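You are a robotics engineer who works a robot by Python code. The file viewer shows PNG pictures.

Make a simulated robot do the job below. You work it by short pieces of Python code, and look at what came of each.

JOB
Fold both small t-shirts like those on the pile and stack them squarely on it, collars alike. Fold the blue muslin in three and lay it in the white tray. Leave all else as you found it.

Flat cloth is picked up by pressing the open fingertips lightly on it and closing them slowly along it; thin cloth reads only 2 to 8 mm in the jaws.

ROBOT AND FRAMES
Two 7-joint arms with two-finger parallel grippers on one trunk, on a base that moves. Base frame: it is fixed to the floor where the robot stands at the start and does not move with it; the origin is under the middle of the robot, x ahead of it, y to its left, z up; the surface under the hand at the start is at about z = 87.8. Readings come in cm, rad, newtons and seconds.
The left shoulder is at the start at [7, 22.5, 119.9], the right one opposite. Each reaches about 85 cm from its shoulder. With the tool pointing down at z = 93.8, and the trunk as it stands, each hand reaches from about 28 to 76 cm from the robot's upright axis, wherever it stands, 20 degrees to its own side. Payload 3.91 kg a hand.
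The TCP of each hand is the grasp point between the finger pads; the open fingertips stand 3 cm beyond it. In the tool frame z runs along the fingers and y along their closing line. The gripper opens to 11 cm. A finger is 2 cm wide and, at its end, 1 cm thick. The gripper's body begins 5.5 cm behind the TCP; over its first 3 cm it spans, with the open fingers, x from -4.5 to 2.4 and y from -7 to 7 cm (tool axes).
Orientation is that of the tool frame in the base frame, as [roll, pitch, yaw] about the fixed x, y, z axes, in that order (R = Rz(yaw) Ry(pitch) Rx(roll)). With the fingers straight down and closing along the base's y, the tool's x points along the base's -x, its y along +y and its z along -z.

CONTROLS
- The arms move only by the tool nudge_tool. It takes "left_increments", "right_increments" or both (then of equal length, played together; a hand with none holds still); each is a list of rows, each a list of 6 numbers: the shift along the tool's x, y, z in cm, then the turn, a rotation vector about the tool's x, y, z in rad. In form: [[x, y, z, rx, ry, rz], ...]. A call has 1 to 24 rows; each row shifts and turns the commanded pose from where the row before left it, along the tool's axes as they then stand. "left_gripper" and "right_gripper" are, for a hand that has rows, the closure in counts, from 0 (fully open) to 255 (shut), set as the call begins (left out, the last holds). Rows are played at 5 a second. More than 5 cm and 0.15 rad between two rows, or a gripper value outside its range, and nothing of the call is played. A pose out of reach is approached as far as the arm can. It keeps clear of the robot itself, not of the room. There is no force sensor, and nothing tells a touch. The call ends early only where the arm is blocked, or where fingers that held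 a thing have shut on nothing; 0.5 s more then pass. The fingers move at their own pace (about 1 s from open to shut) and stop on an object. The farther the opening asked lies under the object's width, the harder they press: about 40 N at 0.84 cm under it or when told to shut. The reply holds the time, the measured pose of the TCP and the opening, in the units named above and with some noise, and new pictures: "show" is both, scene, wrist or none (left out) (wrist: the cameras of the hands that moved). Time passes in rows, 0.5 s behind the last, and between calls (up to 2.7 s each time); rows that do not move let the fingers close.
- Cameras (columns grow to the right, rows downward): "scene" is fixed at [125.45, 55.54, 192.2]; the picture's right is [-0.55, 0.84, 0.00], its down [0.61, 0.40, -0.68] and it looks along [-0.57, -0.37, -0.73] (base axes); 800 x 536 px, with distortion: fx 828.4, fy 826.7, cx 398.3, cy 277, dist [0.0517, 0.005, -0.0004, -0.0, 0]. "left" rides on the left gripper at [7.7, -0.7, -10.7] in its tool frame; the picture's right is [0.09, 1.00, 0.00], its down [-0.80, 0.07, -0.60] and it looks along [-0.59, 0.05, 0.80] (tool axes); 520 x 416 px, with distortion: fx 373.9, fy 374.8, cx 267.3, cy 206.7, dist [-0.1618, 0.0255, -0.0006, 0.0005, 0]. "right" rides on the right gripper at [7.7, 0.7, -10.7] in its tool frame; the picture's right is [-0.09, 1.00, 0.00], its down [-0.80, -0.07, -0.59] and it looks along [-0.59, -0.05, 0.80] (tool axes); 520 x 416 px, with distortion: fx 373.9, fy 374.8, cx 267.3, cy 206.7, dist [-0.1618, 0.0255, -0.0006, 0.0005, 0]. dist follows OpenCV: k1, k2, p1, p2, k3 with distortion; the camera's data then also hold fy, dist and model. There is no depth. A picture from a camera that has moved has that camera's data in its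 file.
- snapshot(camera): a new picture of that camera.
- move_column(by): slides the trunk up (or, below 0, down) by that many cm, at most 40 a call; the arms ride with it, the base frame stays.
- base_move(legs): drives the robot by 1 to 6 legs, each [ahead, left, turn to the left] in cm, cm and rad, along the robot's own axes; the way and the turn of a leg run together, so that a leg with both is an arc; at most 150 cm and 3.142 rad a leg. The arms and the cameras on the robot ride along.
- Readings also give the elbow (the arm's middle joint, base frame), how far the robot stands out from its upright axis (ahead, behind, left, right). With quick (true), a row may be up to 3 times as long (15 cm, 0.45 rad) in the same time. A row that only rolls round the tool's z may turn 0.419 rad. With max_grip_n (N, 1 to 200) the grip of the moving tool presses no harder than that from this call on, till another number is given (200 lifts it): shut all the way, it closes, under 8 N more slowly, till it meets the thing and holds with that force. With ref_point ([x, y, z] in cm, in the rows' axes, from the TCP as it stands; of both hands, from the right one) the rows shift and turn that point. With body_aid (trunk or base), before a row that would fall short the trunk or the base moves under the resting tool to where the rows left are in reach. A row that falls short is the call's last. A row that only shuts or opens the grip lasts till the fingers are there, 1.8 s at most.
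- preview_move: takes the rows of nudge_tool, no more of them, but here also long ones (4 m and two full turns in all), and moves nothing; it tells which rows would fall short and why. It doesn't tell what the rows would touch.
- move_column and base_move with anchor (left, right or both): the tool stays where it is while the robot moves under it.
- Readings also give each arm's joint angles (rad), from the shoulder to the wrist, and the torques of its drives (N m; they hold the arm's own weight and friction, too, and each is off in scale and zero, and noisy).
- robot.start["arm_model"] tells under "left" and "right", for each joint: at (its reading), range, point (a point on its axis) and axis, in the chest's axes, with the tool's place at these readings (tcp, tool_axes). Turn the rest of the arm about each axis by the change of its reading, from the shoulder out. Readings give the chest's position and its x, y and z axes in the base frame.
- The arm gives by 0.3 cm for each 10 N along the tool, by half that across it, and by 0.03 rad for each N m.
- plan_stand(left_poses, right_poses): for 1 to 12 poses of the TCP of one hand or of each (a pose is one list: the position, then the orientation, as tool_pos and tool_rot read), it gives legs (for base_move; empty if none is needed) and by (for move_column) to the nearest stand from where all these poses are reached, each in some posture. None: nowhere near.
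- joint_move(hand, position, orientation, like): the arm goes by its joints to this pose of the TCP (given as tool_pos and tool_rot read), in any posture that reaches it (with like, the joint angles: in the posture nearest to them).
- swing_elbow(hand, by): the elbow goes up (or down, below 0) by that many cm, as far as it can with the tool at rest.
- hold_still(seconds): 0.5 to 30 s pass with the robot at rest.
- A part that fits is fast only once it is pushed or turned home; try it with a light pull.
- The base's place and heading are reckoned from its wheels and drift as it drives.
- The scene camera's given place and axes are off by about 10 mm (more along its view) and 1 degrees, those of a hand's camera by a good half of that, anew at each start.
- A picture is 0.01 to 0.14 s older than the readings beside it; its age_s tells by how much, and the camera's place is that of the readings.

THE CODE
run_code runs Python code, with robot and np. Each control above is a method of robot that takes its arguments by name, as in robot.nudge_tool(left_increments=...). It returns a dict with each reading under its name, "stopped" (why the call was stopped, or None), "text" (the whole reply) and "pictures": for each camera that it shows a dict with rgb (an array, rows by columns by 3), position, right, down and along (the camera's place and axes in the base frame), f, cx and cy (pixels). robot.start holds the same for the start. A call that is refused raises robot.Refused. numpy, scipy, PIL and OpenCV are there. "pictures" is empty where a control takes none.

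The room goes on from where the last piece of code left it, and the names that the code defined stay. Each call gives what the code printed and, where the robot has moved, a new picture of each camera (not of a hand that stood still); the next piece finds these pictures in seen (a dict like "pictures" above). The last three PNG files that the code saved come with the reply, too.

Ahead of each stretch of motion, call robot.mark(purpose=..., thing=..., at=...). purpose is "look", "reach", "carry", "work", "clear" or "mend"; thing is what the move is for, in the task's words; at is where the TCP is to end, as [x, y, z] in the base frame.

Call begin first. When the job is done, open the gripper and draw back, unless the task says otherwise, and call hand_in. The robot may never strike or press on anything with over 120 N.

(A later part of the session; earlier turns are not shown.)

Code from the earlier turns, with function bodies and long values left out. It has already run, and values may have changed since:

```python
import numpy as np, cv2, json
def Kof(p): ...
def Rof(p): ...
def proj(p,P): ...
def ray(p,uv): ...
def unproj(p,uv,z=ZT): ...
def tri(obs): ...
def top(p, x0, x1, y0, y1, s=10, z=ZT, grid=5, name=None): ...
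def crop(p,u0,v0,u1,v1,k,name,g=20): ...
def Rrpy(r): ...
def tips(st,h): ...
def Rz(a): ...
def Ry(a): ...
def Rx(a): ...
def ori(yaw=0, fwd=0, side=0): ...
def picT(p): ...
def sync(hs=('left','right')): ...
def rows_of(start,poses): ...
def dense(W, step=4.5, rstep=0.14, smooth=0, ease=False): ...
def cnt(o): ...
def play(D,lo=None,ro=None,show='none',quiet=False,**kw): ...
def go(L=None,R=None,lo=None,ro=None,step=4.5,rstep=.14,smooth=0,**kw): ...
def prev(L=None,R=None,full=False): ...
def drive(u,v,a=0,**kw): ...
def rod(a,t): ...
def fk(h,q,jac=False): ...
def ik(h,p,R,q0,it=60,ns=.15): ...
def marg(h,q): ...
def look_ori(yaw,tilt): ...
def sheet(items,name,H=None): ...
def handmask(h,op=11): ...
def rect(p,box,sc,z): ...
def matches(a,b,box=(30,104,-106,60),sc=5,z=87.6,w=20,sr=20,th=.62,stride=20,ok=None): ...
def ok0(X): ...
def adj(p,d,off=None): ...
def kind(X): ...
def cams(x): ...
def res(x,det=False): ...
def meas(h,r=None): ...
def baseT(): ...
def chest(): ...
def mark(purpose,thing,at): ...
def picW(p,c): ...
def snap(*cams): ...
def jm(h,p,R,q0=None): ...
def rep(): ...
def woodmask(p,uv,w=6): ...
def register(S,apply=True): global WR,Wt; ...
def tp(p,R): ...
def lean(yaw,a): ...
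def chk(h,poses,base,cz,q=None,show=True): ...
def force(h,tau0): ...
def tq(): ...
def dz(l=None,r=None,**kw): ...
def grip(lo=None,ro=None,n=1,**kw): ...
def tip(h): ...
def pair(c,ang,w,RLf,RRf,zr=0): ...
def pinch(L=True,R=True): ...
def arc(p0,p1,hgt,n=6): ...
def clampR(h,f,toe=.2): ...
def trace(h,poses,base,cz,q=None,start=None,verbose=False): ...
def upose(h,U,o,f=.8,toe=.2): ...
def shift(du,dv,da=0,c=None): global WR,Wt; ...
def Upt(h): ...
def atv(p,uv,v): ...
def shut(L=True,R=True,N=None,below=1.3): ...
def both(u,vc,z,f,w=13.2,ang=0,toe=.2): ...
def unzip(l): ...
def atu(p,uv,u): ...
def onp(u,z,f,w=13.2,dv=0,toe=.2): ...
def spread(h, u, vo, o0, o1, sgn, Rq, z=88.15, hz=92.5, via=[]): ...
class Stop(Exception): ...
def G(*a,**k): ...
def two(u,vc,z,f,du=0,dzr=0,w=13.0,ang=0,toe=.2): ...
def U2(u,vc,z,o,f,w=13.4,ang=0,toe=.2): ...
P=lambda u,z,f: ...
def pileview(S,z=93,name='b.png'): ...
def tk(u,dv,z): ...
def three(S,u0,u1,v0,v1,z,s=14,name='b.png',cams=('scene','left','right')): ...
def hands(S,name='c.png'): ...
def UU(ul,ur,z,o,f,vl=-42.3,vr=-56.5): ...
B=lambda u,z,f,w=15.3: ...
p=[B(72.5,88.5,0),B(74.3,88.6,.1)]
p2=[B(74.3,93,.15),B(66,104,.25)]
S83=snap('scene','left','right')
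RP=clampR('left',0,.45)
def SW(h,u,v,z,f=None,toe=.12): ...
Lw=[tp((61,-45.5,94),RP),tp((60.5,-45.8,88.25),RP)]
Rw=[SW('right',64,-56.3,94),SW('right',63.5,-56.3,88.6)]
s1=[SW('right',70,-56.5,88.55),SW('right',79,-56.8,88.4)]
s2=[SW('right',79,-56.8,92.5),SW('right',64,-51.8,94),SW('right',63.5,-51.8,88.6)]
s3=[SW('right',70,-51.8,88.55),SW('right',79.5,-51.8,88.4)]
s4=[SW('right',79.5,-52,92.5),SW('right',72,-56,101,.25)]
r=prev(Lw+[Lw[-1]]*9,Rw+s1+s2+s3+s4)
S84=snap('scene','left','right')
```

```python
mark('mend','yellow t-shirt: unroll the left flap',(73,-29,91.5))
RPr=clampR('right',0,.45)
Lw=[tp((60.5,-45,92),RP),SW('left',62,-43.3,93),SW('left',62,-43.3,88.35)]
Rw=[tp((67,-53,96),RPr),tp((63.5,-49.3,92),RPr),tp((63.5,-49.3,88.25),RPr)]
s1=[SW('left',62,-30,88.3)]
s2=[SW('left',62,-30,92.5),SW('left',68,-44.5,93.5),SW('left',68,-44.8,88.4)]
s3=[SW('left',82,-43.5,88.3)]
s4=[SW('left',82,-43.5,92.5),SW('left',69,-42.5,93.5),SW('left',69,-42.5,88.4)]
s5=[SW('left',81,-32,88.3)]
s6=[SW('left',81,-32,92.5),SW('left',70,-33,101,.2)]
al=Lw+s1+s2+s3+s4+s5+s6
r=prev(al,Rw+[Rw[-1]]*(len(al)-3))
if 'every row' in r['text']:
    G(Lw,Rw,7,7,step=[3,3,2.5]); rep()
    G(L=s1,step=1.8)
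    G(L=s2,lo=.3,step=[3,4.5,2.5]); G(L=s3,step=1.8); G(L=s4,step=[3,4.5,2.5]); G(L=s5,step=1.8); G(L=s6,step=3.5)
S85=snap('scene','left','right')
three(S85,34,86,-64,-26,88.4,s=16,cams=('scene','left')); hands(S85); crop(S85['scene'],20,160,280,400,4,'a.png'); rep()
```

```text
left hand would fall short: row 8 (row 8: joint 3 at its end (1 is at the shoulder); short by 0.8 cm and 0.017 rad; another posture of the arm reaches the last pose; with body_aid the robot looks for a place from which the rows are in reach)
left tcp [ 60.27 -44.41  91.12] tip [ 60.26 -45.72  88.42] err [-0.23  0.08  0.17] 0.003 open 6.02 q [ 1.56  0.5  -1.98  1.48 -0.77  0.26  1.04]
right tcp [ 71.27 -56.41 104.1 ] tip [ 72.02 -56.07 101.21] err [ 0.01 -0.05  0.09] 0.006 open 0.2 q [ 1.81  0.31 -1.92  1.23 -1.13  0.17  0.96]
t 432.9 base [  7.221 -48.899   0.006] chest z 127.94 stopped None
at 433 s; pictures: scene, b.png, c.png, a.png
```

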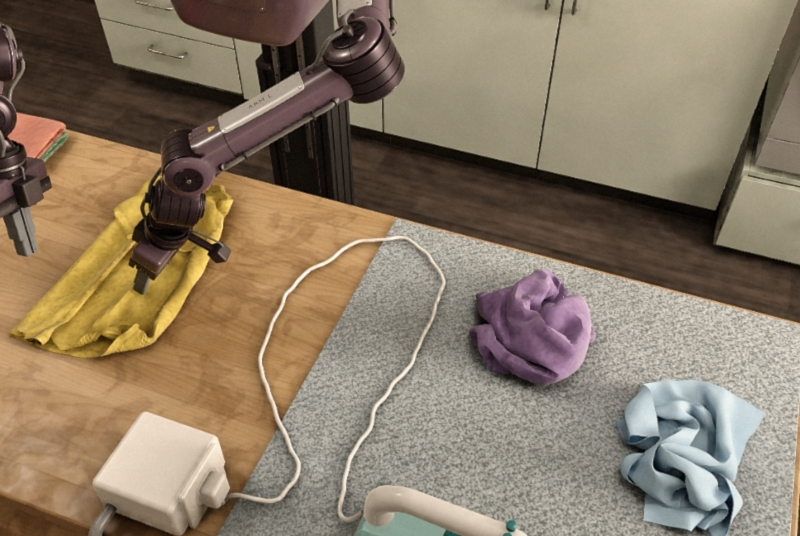

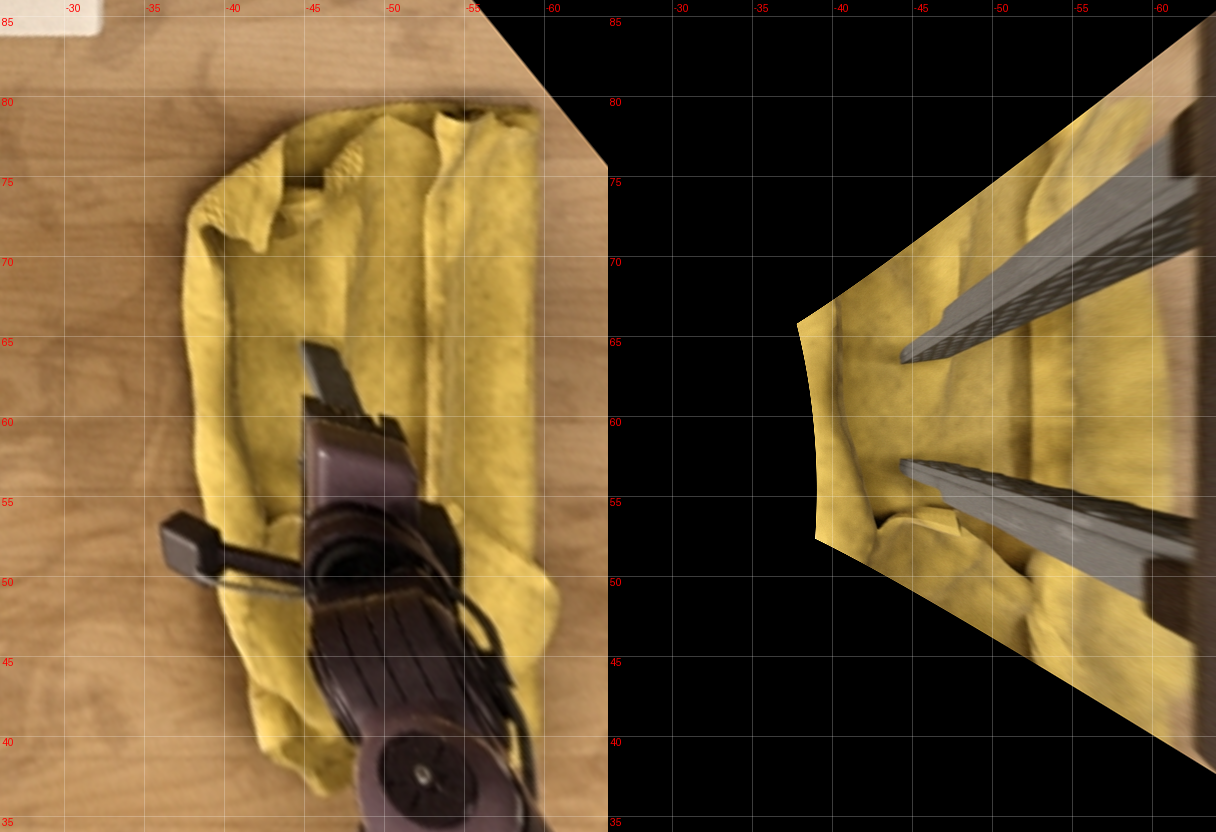

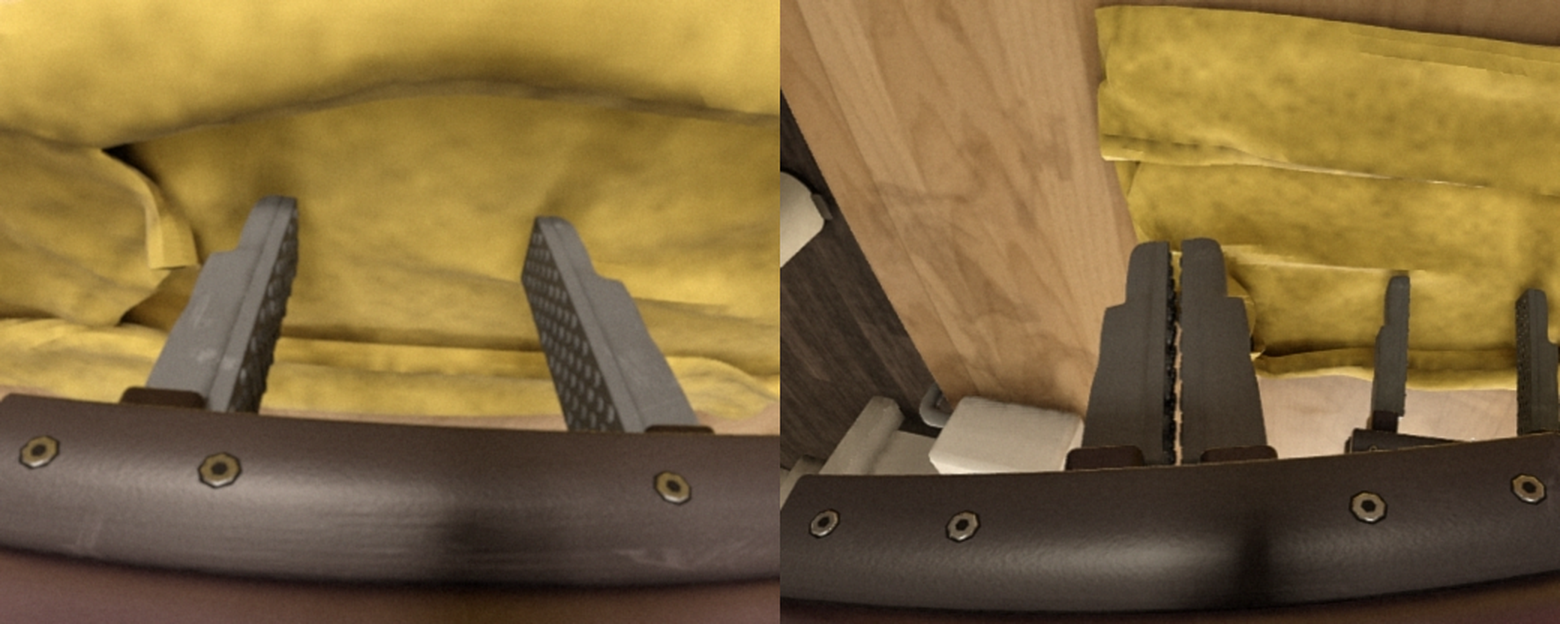

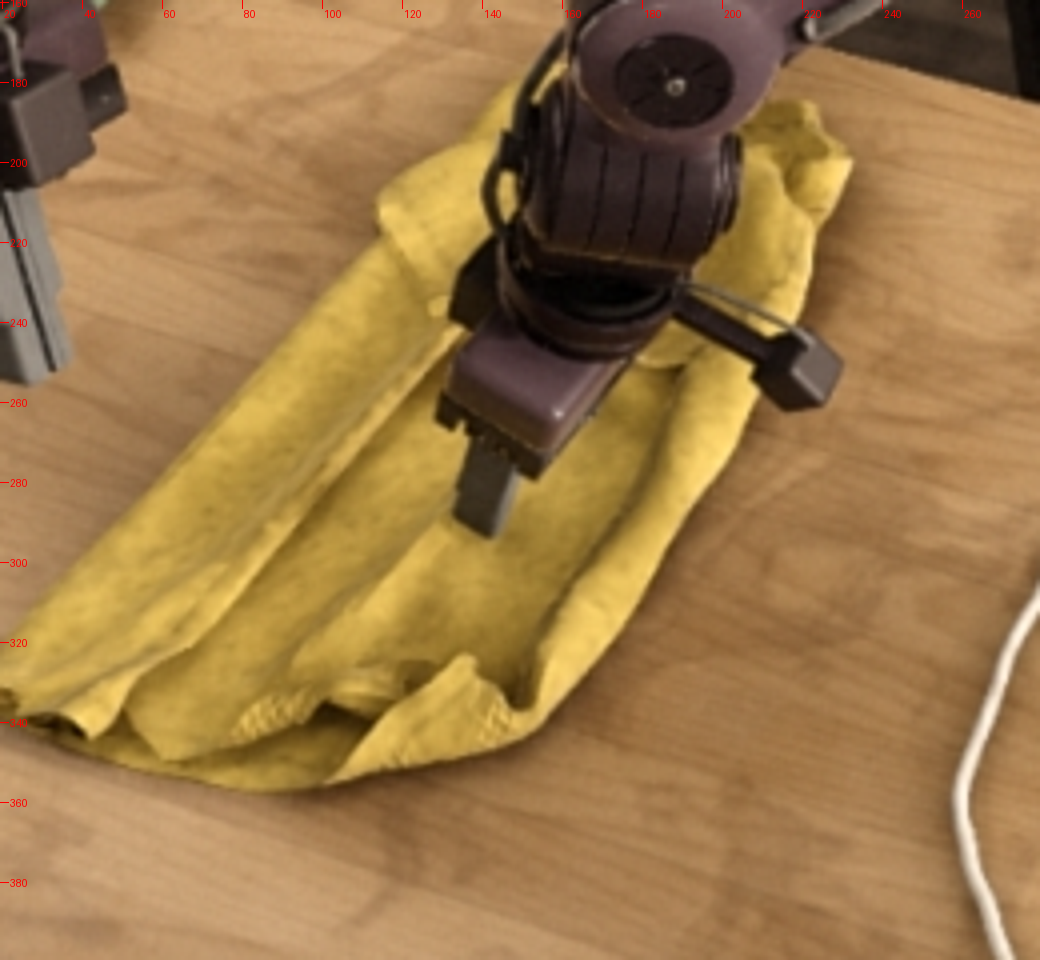

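```python
def SW(h,u,v,z,f=None,toe=.12):
    f=np.clip((u-66)*.027,0,.42) if f is None else f
    return tp((u,v,z+.6*np.sin(f)),clampR(h,f,toe))
s2=[SW('left',62,-30,92.5),SW('left',68,-44.5,93.5),SW('left',68,-44.8,88.4)]
s3=[SW('left',81.5,-43.5,88.3)]
s4=[SW('left',81.5,-43.5,92.5),SW('left',69,-42.5,93.5),SW('left',69,-42.5,88.4)]
s5=[SW('left',80.5,-32.5,88.3)]
s6=[SW('left',80.5,-32.5,92.5),SW('left',70,-33,101,.2)]
al=Lw+s1+s2+s3+s4+s5+s6
r=prev(al,Rw+[Rw[-1]]*(len(al)-3))
if 'every row' in r['text']:
    G(Lw,Rw,7,7,step=[3,3,2.5]); rep()
    G(L=s1,step=1.8)
    G(L=s2,lo=.3,step=[3,4.5,2.5]); G(L=s3,step=1.8); G(L=s4,step=[3,4.5,2.5]); G(L=s5,step=1.8); G(L=s6,step=3.5)
    S85=snap('scene','left','right')
    three(S85,34,86,-64,-26,88.4,s=16,cams=('scene','left')); hands(S85); crop(S85['scene'],20,160,280,400,4,'a.png'); rep()
```

```text
every row is in reach
left tcp [ 61.94 -42.89  91.32] tip [ 61.94 -43.25  88.34] err [-0.06  0.05 -0.01] 0.001 open 7.0 q [ 1.67  0.27 -2.08  1.34 -1.    0.25  1.11]
right tcp [ 63.5  -50.68  91.08] tip [ 63.5  -49.37  88.38] err [ 0.   -0.07  0.13] 0.001 open 7.04 q [ 1.47  0.39 -1.83  1.27 -0.89  0.26  0.94]
t 435.6 base [  7.221 -48.899   0.006] chest z 127.76 stopped None
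left tcp [ 69.32 -32.53 104.08] tip [ 69.91 -32.9  101.16] err [-0.09  0.11  0.04] 0.005 open 0.27 q [ 1.9   0.52 -2.05  1.38 -1.08  0.26  0.89]
right tcp [ 63.52 -50.65  91.07] tip [ 63.52 -49.35  88.37] err [ 0.02 -0.05  0.12] 0.001 open 7.04 q [ 1.46  0.39 -1.83  1.27 -0.89  0.27  0.94]
t 450.0 base [  7.218 -48.909   0.006] chest z 127.98 stopped None
at 450 s; pictures: scene, right, left, b.png, c.png, a.png
```

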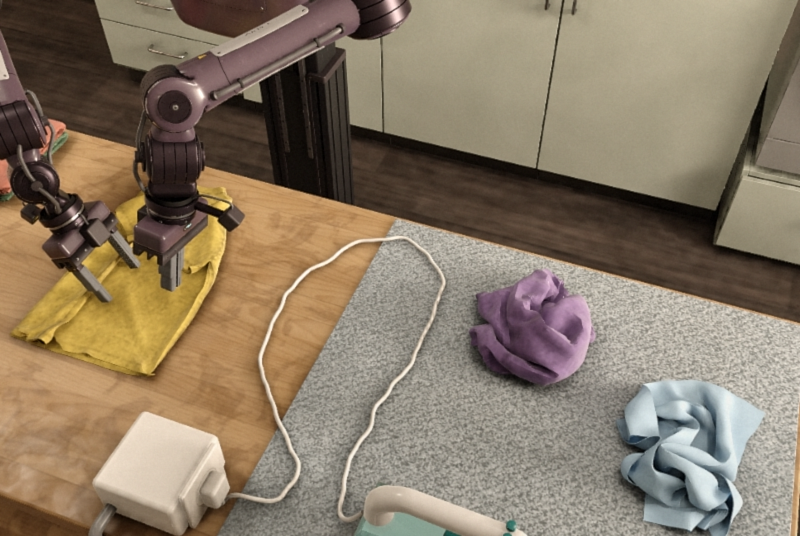

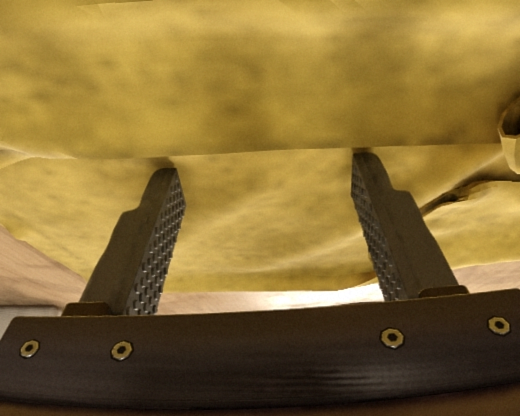

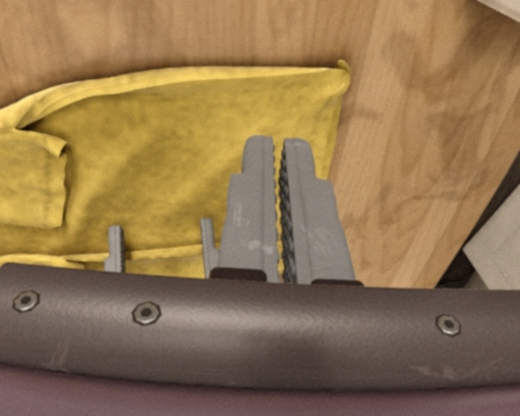

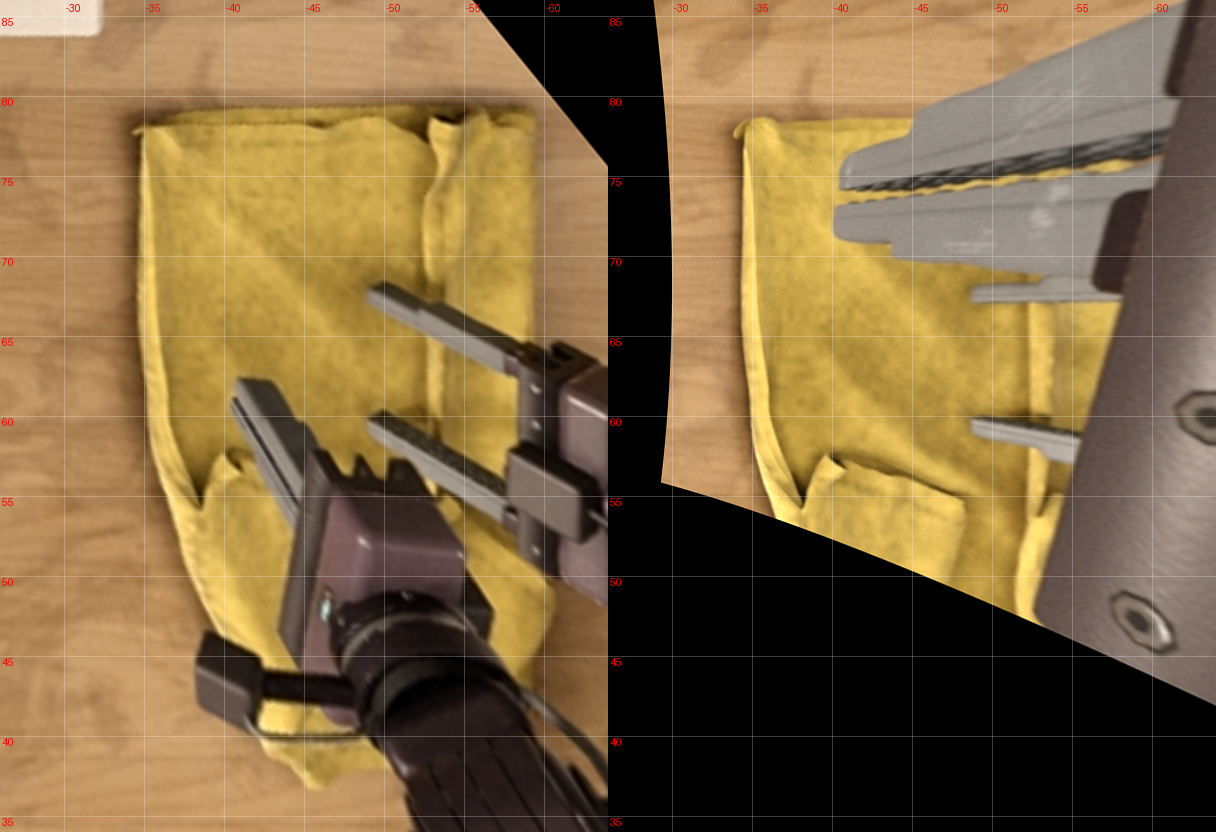

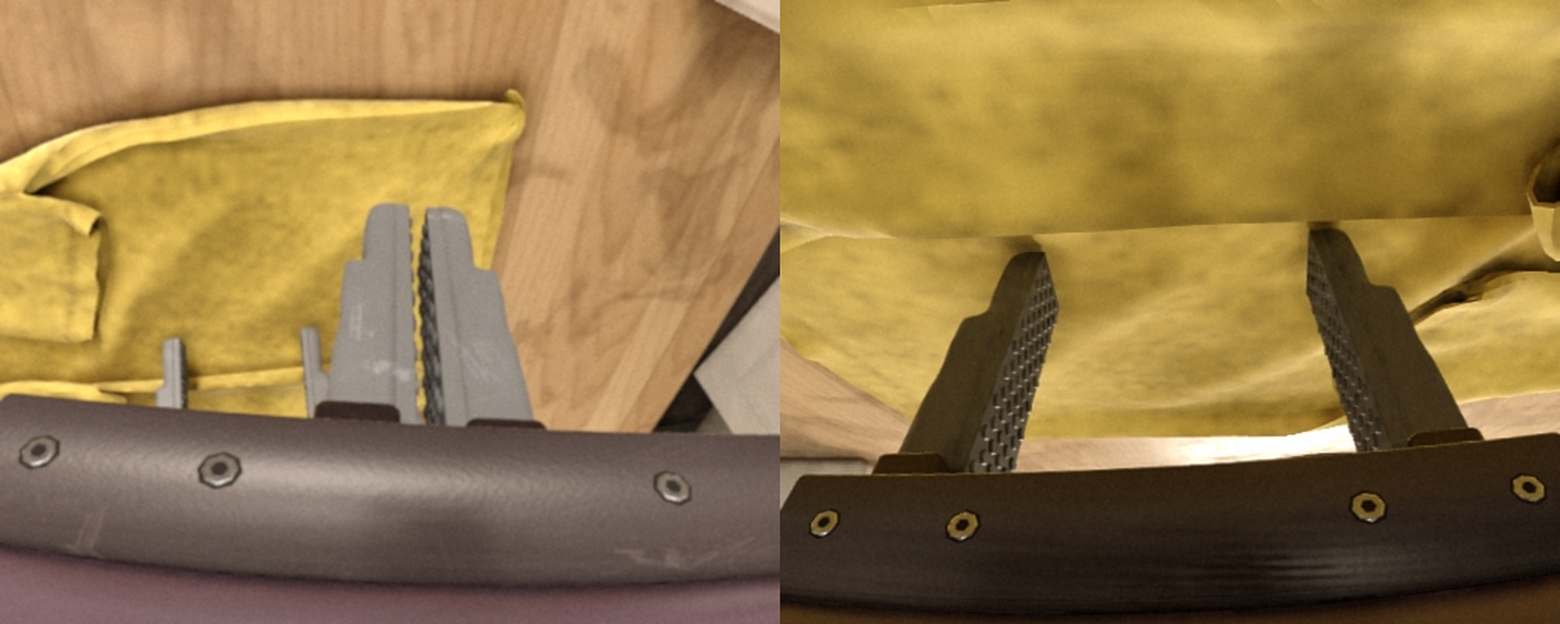

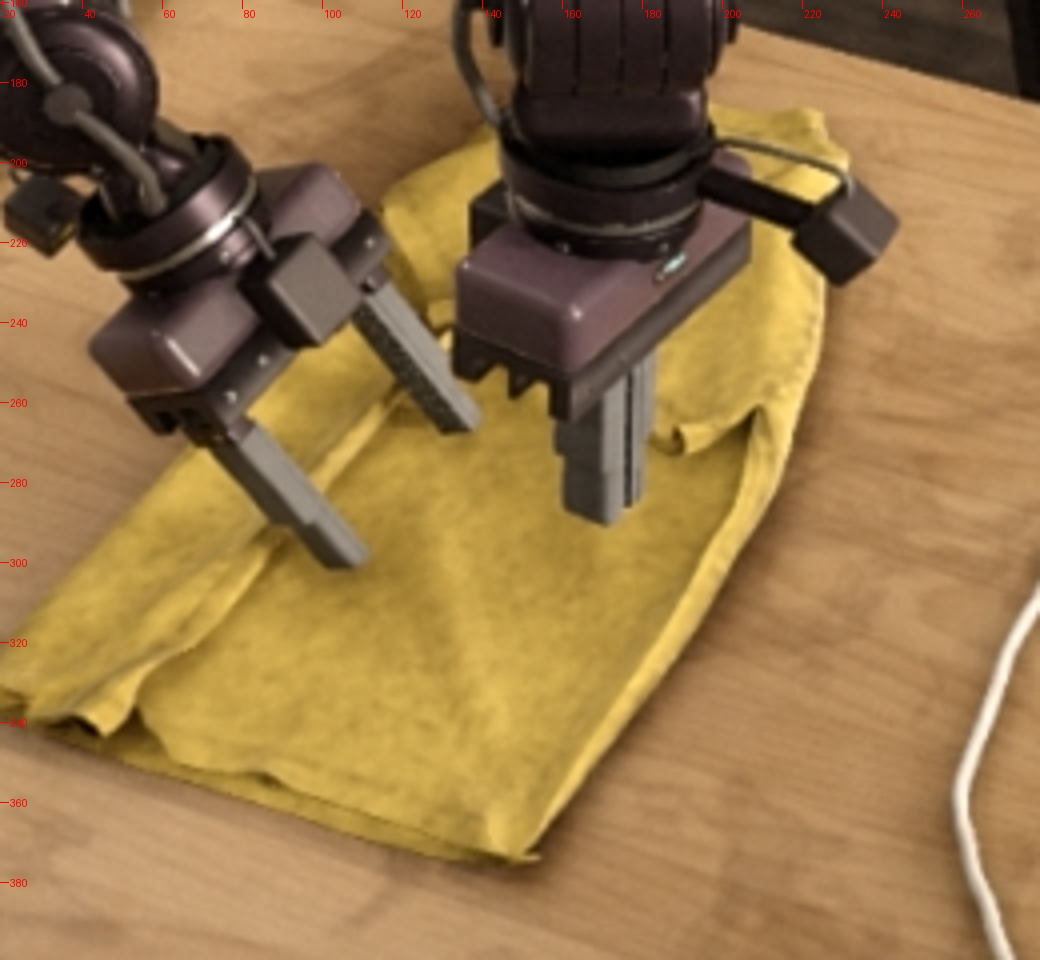

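```python
mark('reach','yellow t-shirt: hem corner and cuff',(75.4,-35.2,91))
RLc=lean(0,-.3); RRc=clampR('right',0,.05)
Lw=[tp((72,-34,97),clampR('left',.25,.06)@Rz(-.8)),tp((76.3,-35.2,92.5),RLc)]
Rw=[tp((62,-49,93),clampR('right',0,.35)),tp((54.3,-46.8,94),RRc)]
r=prev(Lw,Rw)
if 'every row' in r['text']: G(Lw,Rw,3.0,2.8,step=3)
S86=snap('scene','left','right')
three(S86,34,86,-64,-26,88.4,s=13); hands(S86); crop(S86['scene'],20,160,280,400,4,'a.png'); rep()
```

```text
every row is in reach
left tcp [ 75.31 -35.14  95.45] tip [ 76.21 -35.15  92.59] err [-0.1   0.06  0.08] 0.006 open 2.99 q [ 1.55  0.3  -1.8   0.96 -1.12 -0.08  2.25]
right tcp [ 54.26 -47.04  97.04] tip [ 54.27 -46.89  94.04] err [-0.04 -0.09  0.04] 0.003 open 2.79 q [ 1.72  0.17 -1.89  1.55 -1.22  0.15  1.4 ]
t 453.0 base [  7.221 -48.899   0.006] chest z 127.87 stopped None
at 453 s; pictures: scene, right, left, b.png, c.png, a.png
```

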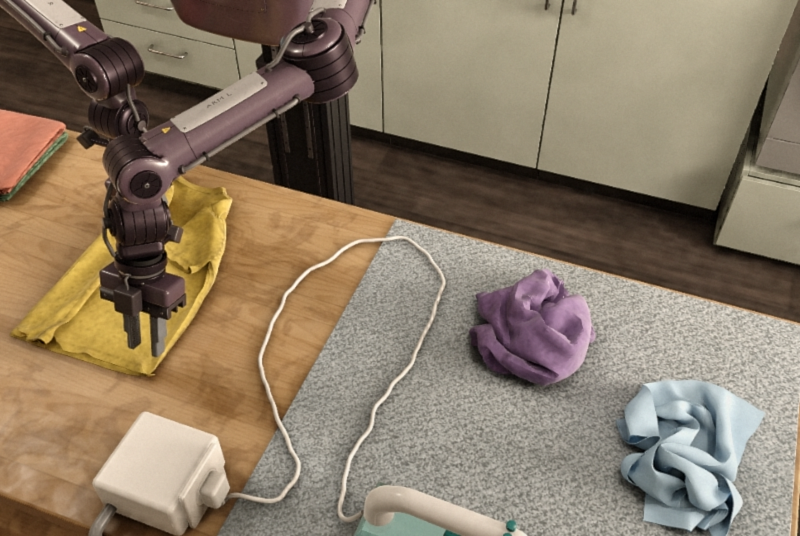

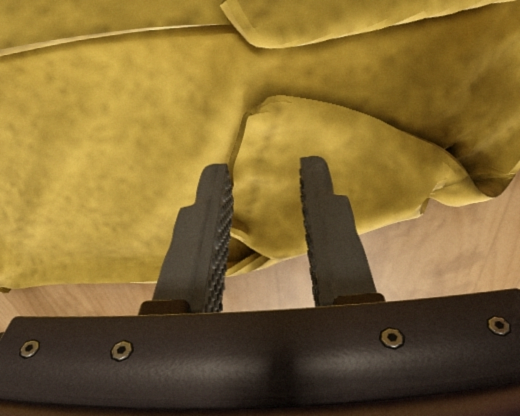

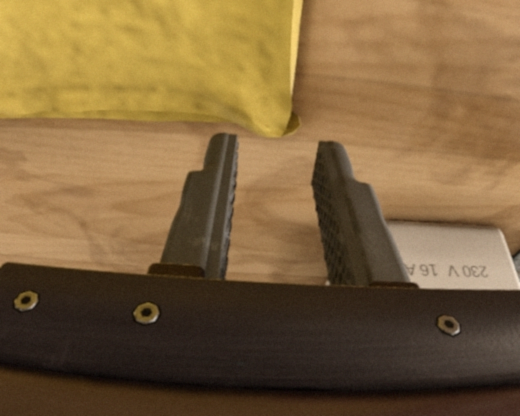

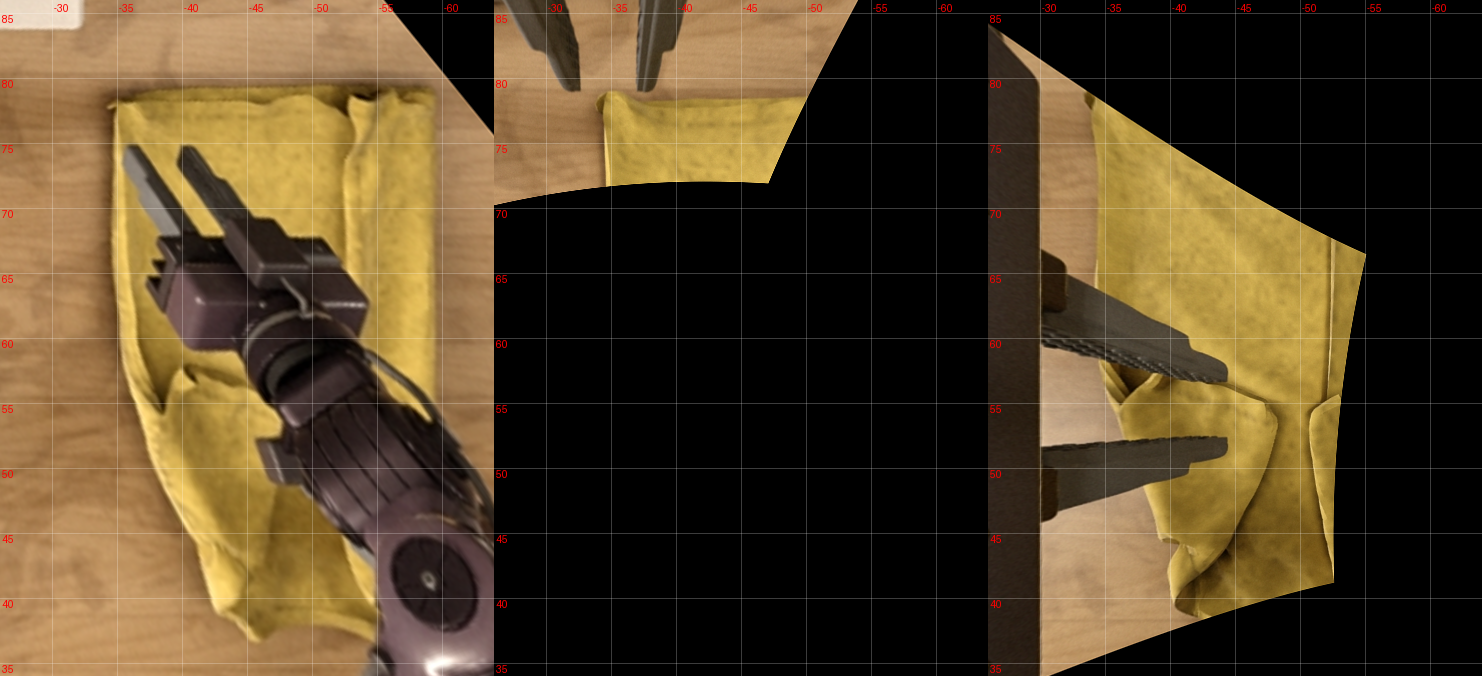

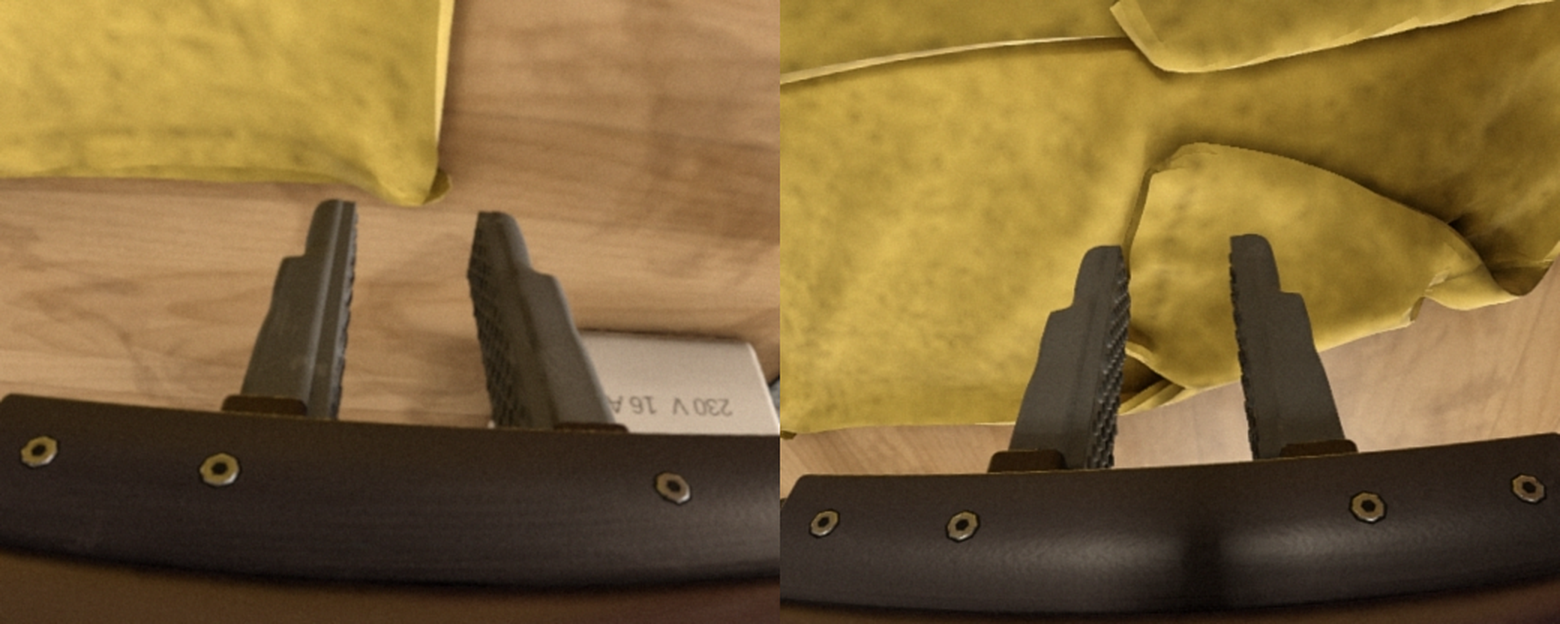

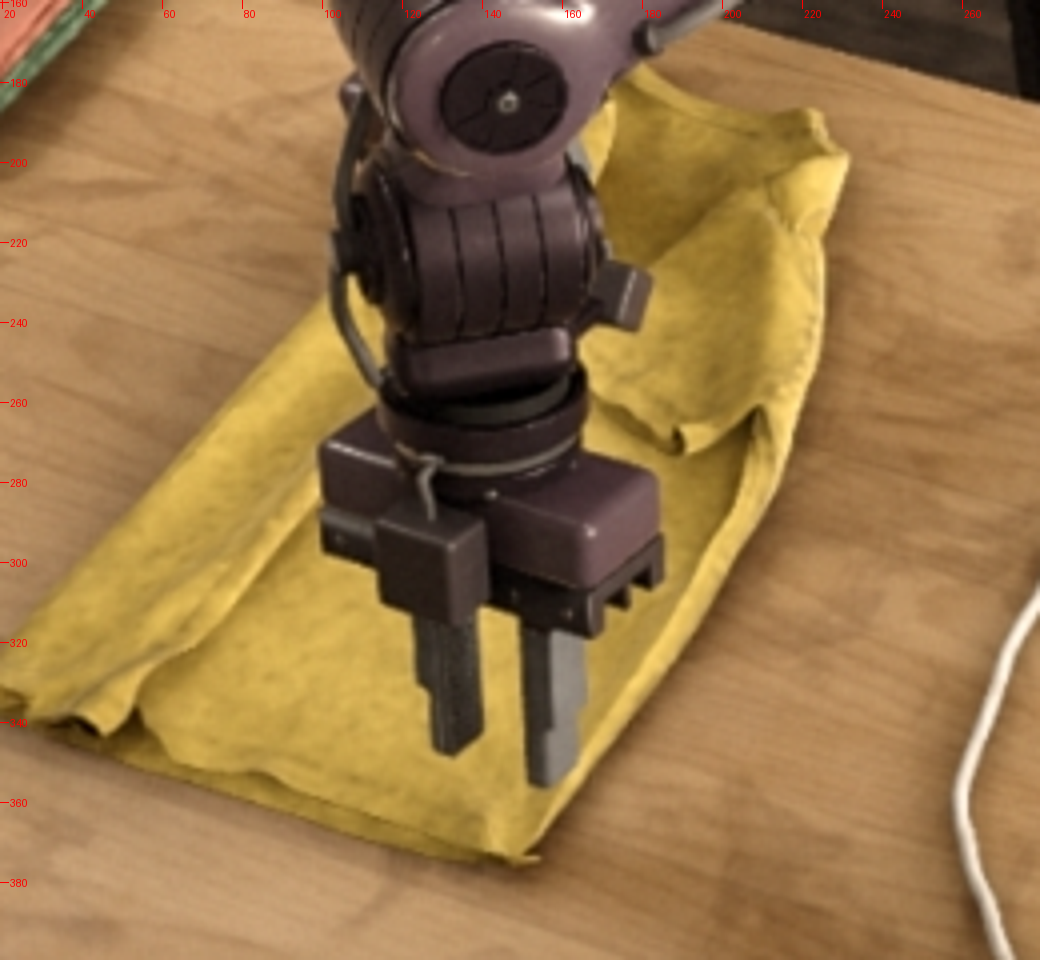

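```python
G([tp((76.4,-35.3,88.05),RLc)],[tp((54.1,-46.8,88.22),RRc)],step=2.2); rep()
shut(N=7,below=.8)
S87=snap('scene','left','right')
hands(S87)
```

```text
left tcp [ 75.53 -35.18  91.12] tip [ 76.42 -35.19  88.25] err [0.02 0.12 0.2 ] 0.003 open 2.96 q [ 1.48  0.25 -1.85  0.87 -1.03 -0.06  2.23]
right tcp [ 54.06 -47.    91.31] tip [ 54.07 -46.85  88.31] err [-0.04 -0.05  0.09] 0.003 open 2.79 q [ 1.61  0.14 -1.96  1.48 -1.14  0.07  1.36]
t 454.0 base [  7.221 -48.899   0.006] chest z 127.92 stopped None
left tcp [ 75.47 -35.21  91.12] tip [ 76.36 -35.23  88.26] err [-0.04  0.09  0.2 ] 0.006 open 0.27 q [ 1.48  0.26 -1.85  0.88 -1.03 -0.06  2.23]
right tcp [ 54.03 -47.02  91.3 ] tip [ 54.03 -46.87  88.3 ] err [-0.07 -0.07  0.08] 0.003 open 0.31 q [ 1.61  0.14 -1.95  1.48 -1.14  0.07  1.36]
t 457.2 base [  7.221 -48.899   0.006] chest z 127.9 stopped None
at 457 s; pictures: scene, right, left, c.png
```

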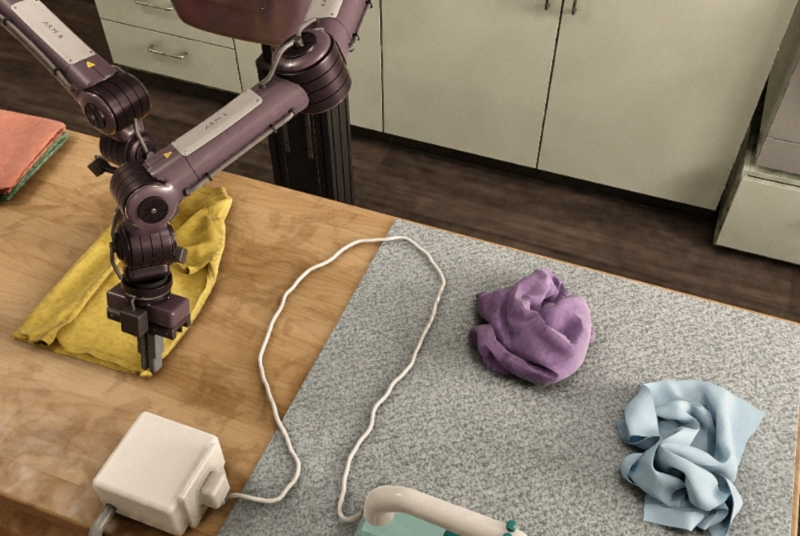

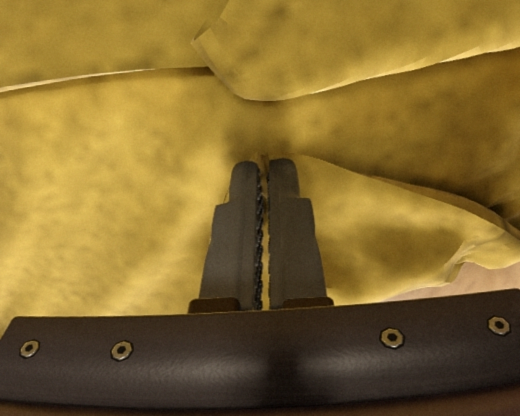

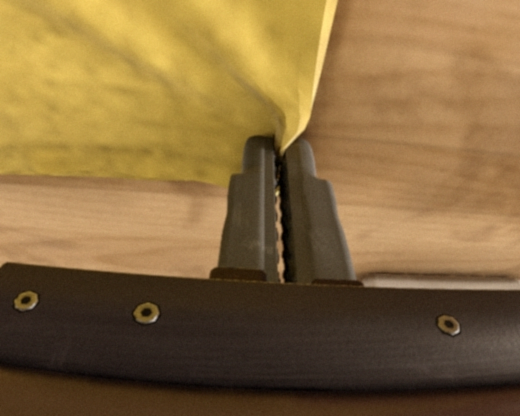

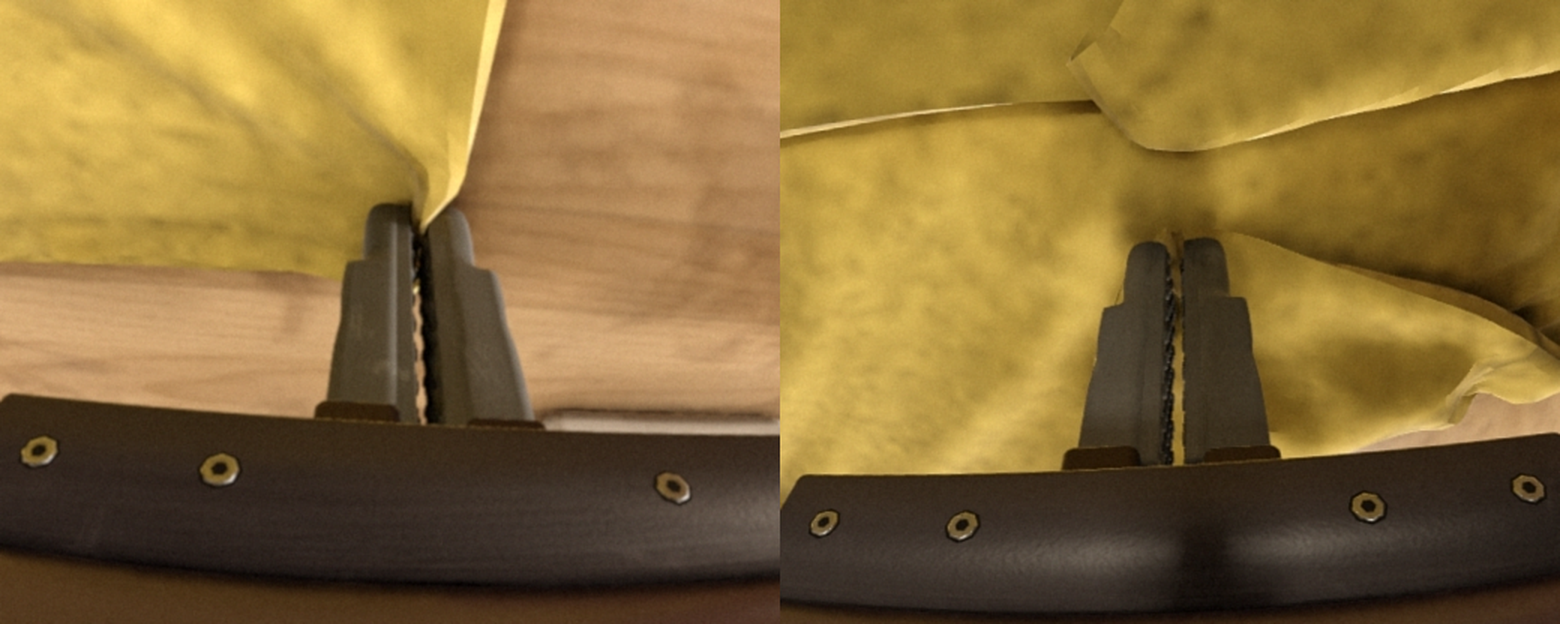

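```python
mark('work','yellow t-shirt: fold the left side in',(75.5,-48,92.3))
la=arc((76.4,-35.3,88.3),(76.4,-47.5,89.6),5.3,6)
ra=arc((54.1,-46.8,88.3),(50.3,-55.6,90.6),4.2,6)
fs=np.linspace(0,1,7)[1:]
Lw=[tp(p,Rx(.2*t)@RLc) for p,t in zip(la,fs)]
Rw=[tp(p,Rz(-.5*t)@clampR('right',0,.05+.25*t)) for p,t in zip(ra,fs)]
print(Lw[-1][1][:,2])
r=prev(Lw,Rw)
if 'every row' in r['text']: G(Lw,Rw,0,0,step=1.8,smooth=1,max_grip_n=25)
S88=snap('scene','left','right')
three(S88,32,84,-64,-26,88.6,s=13); hands(S88); crop(S88['scene'],0,160,260,400,4,'a.png'); rep()
```

```text
[ 0.29552021  0.18979606 -0.93629336]
every row is in reach
left tcp [ 75.49 -48.09  92.49] tip [ 76.37 -47.53  89.68] err [-0.02 -0.03  0.08] 0.004 open 0.24 q [ 1.05 -0.17 -0.65  0.58 -0.72 -1.33  1.22]
right tcp [ 49.87 -56.44  93.45] tip [ 50.3  -55.66  90.59] err [-0.01 -0.07 -0.02] 0.003 open 0.27 q [ 1.56  0.72 -1.89  2.02 -0.98 -0.21  1.73]
t 462.7 base [  7.218 -48.909   0.006] chest z 127.97 stopped None
at 464 s; pictures: scene, right, left, b.png, c.png, a.png
```

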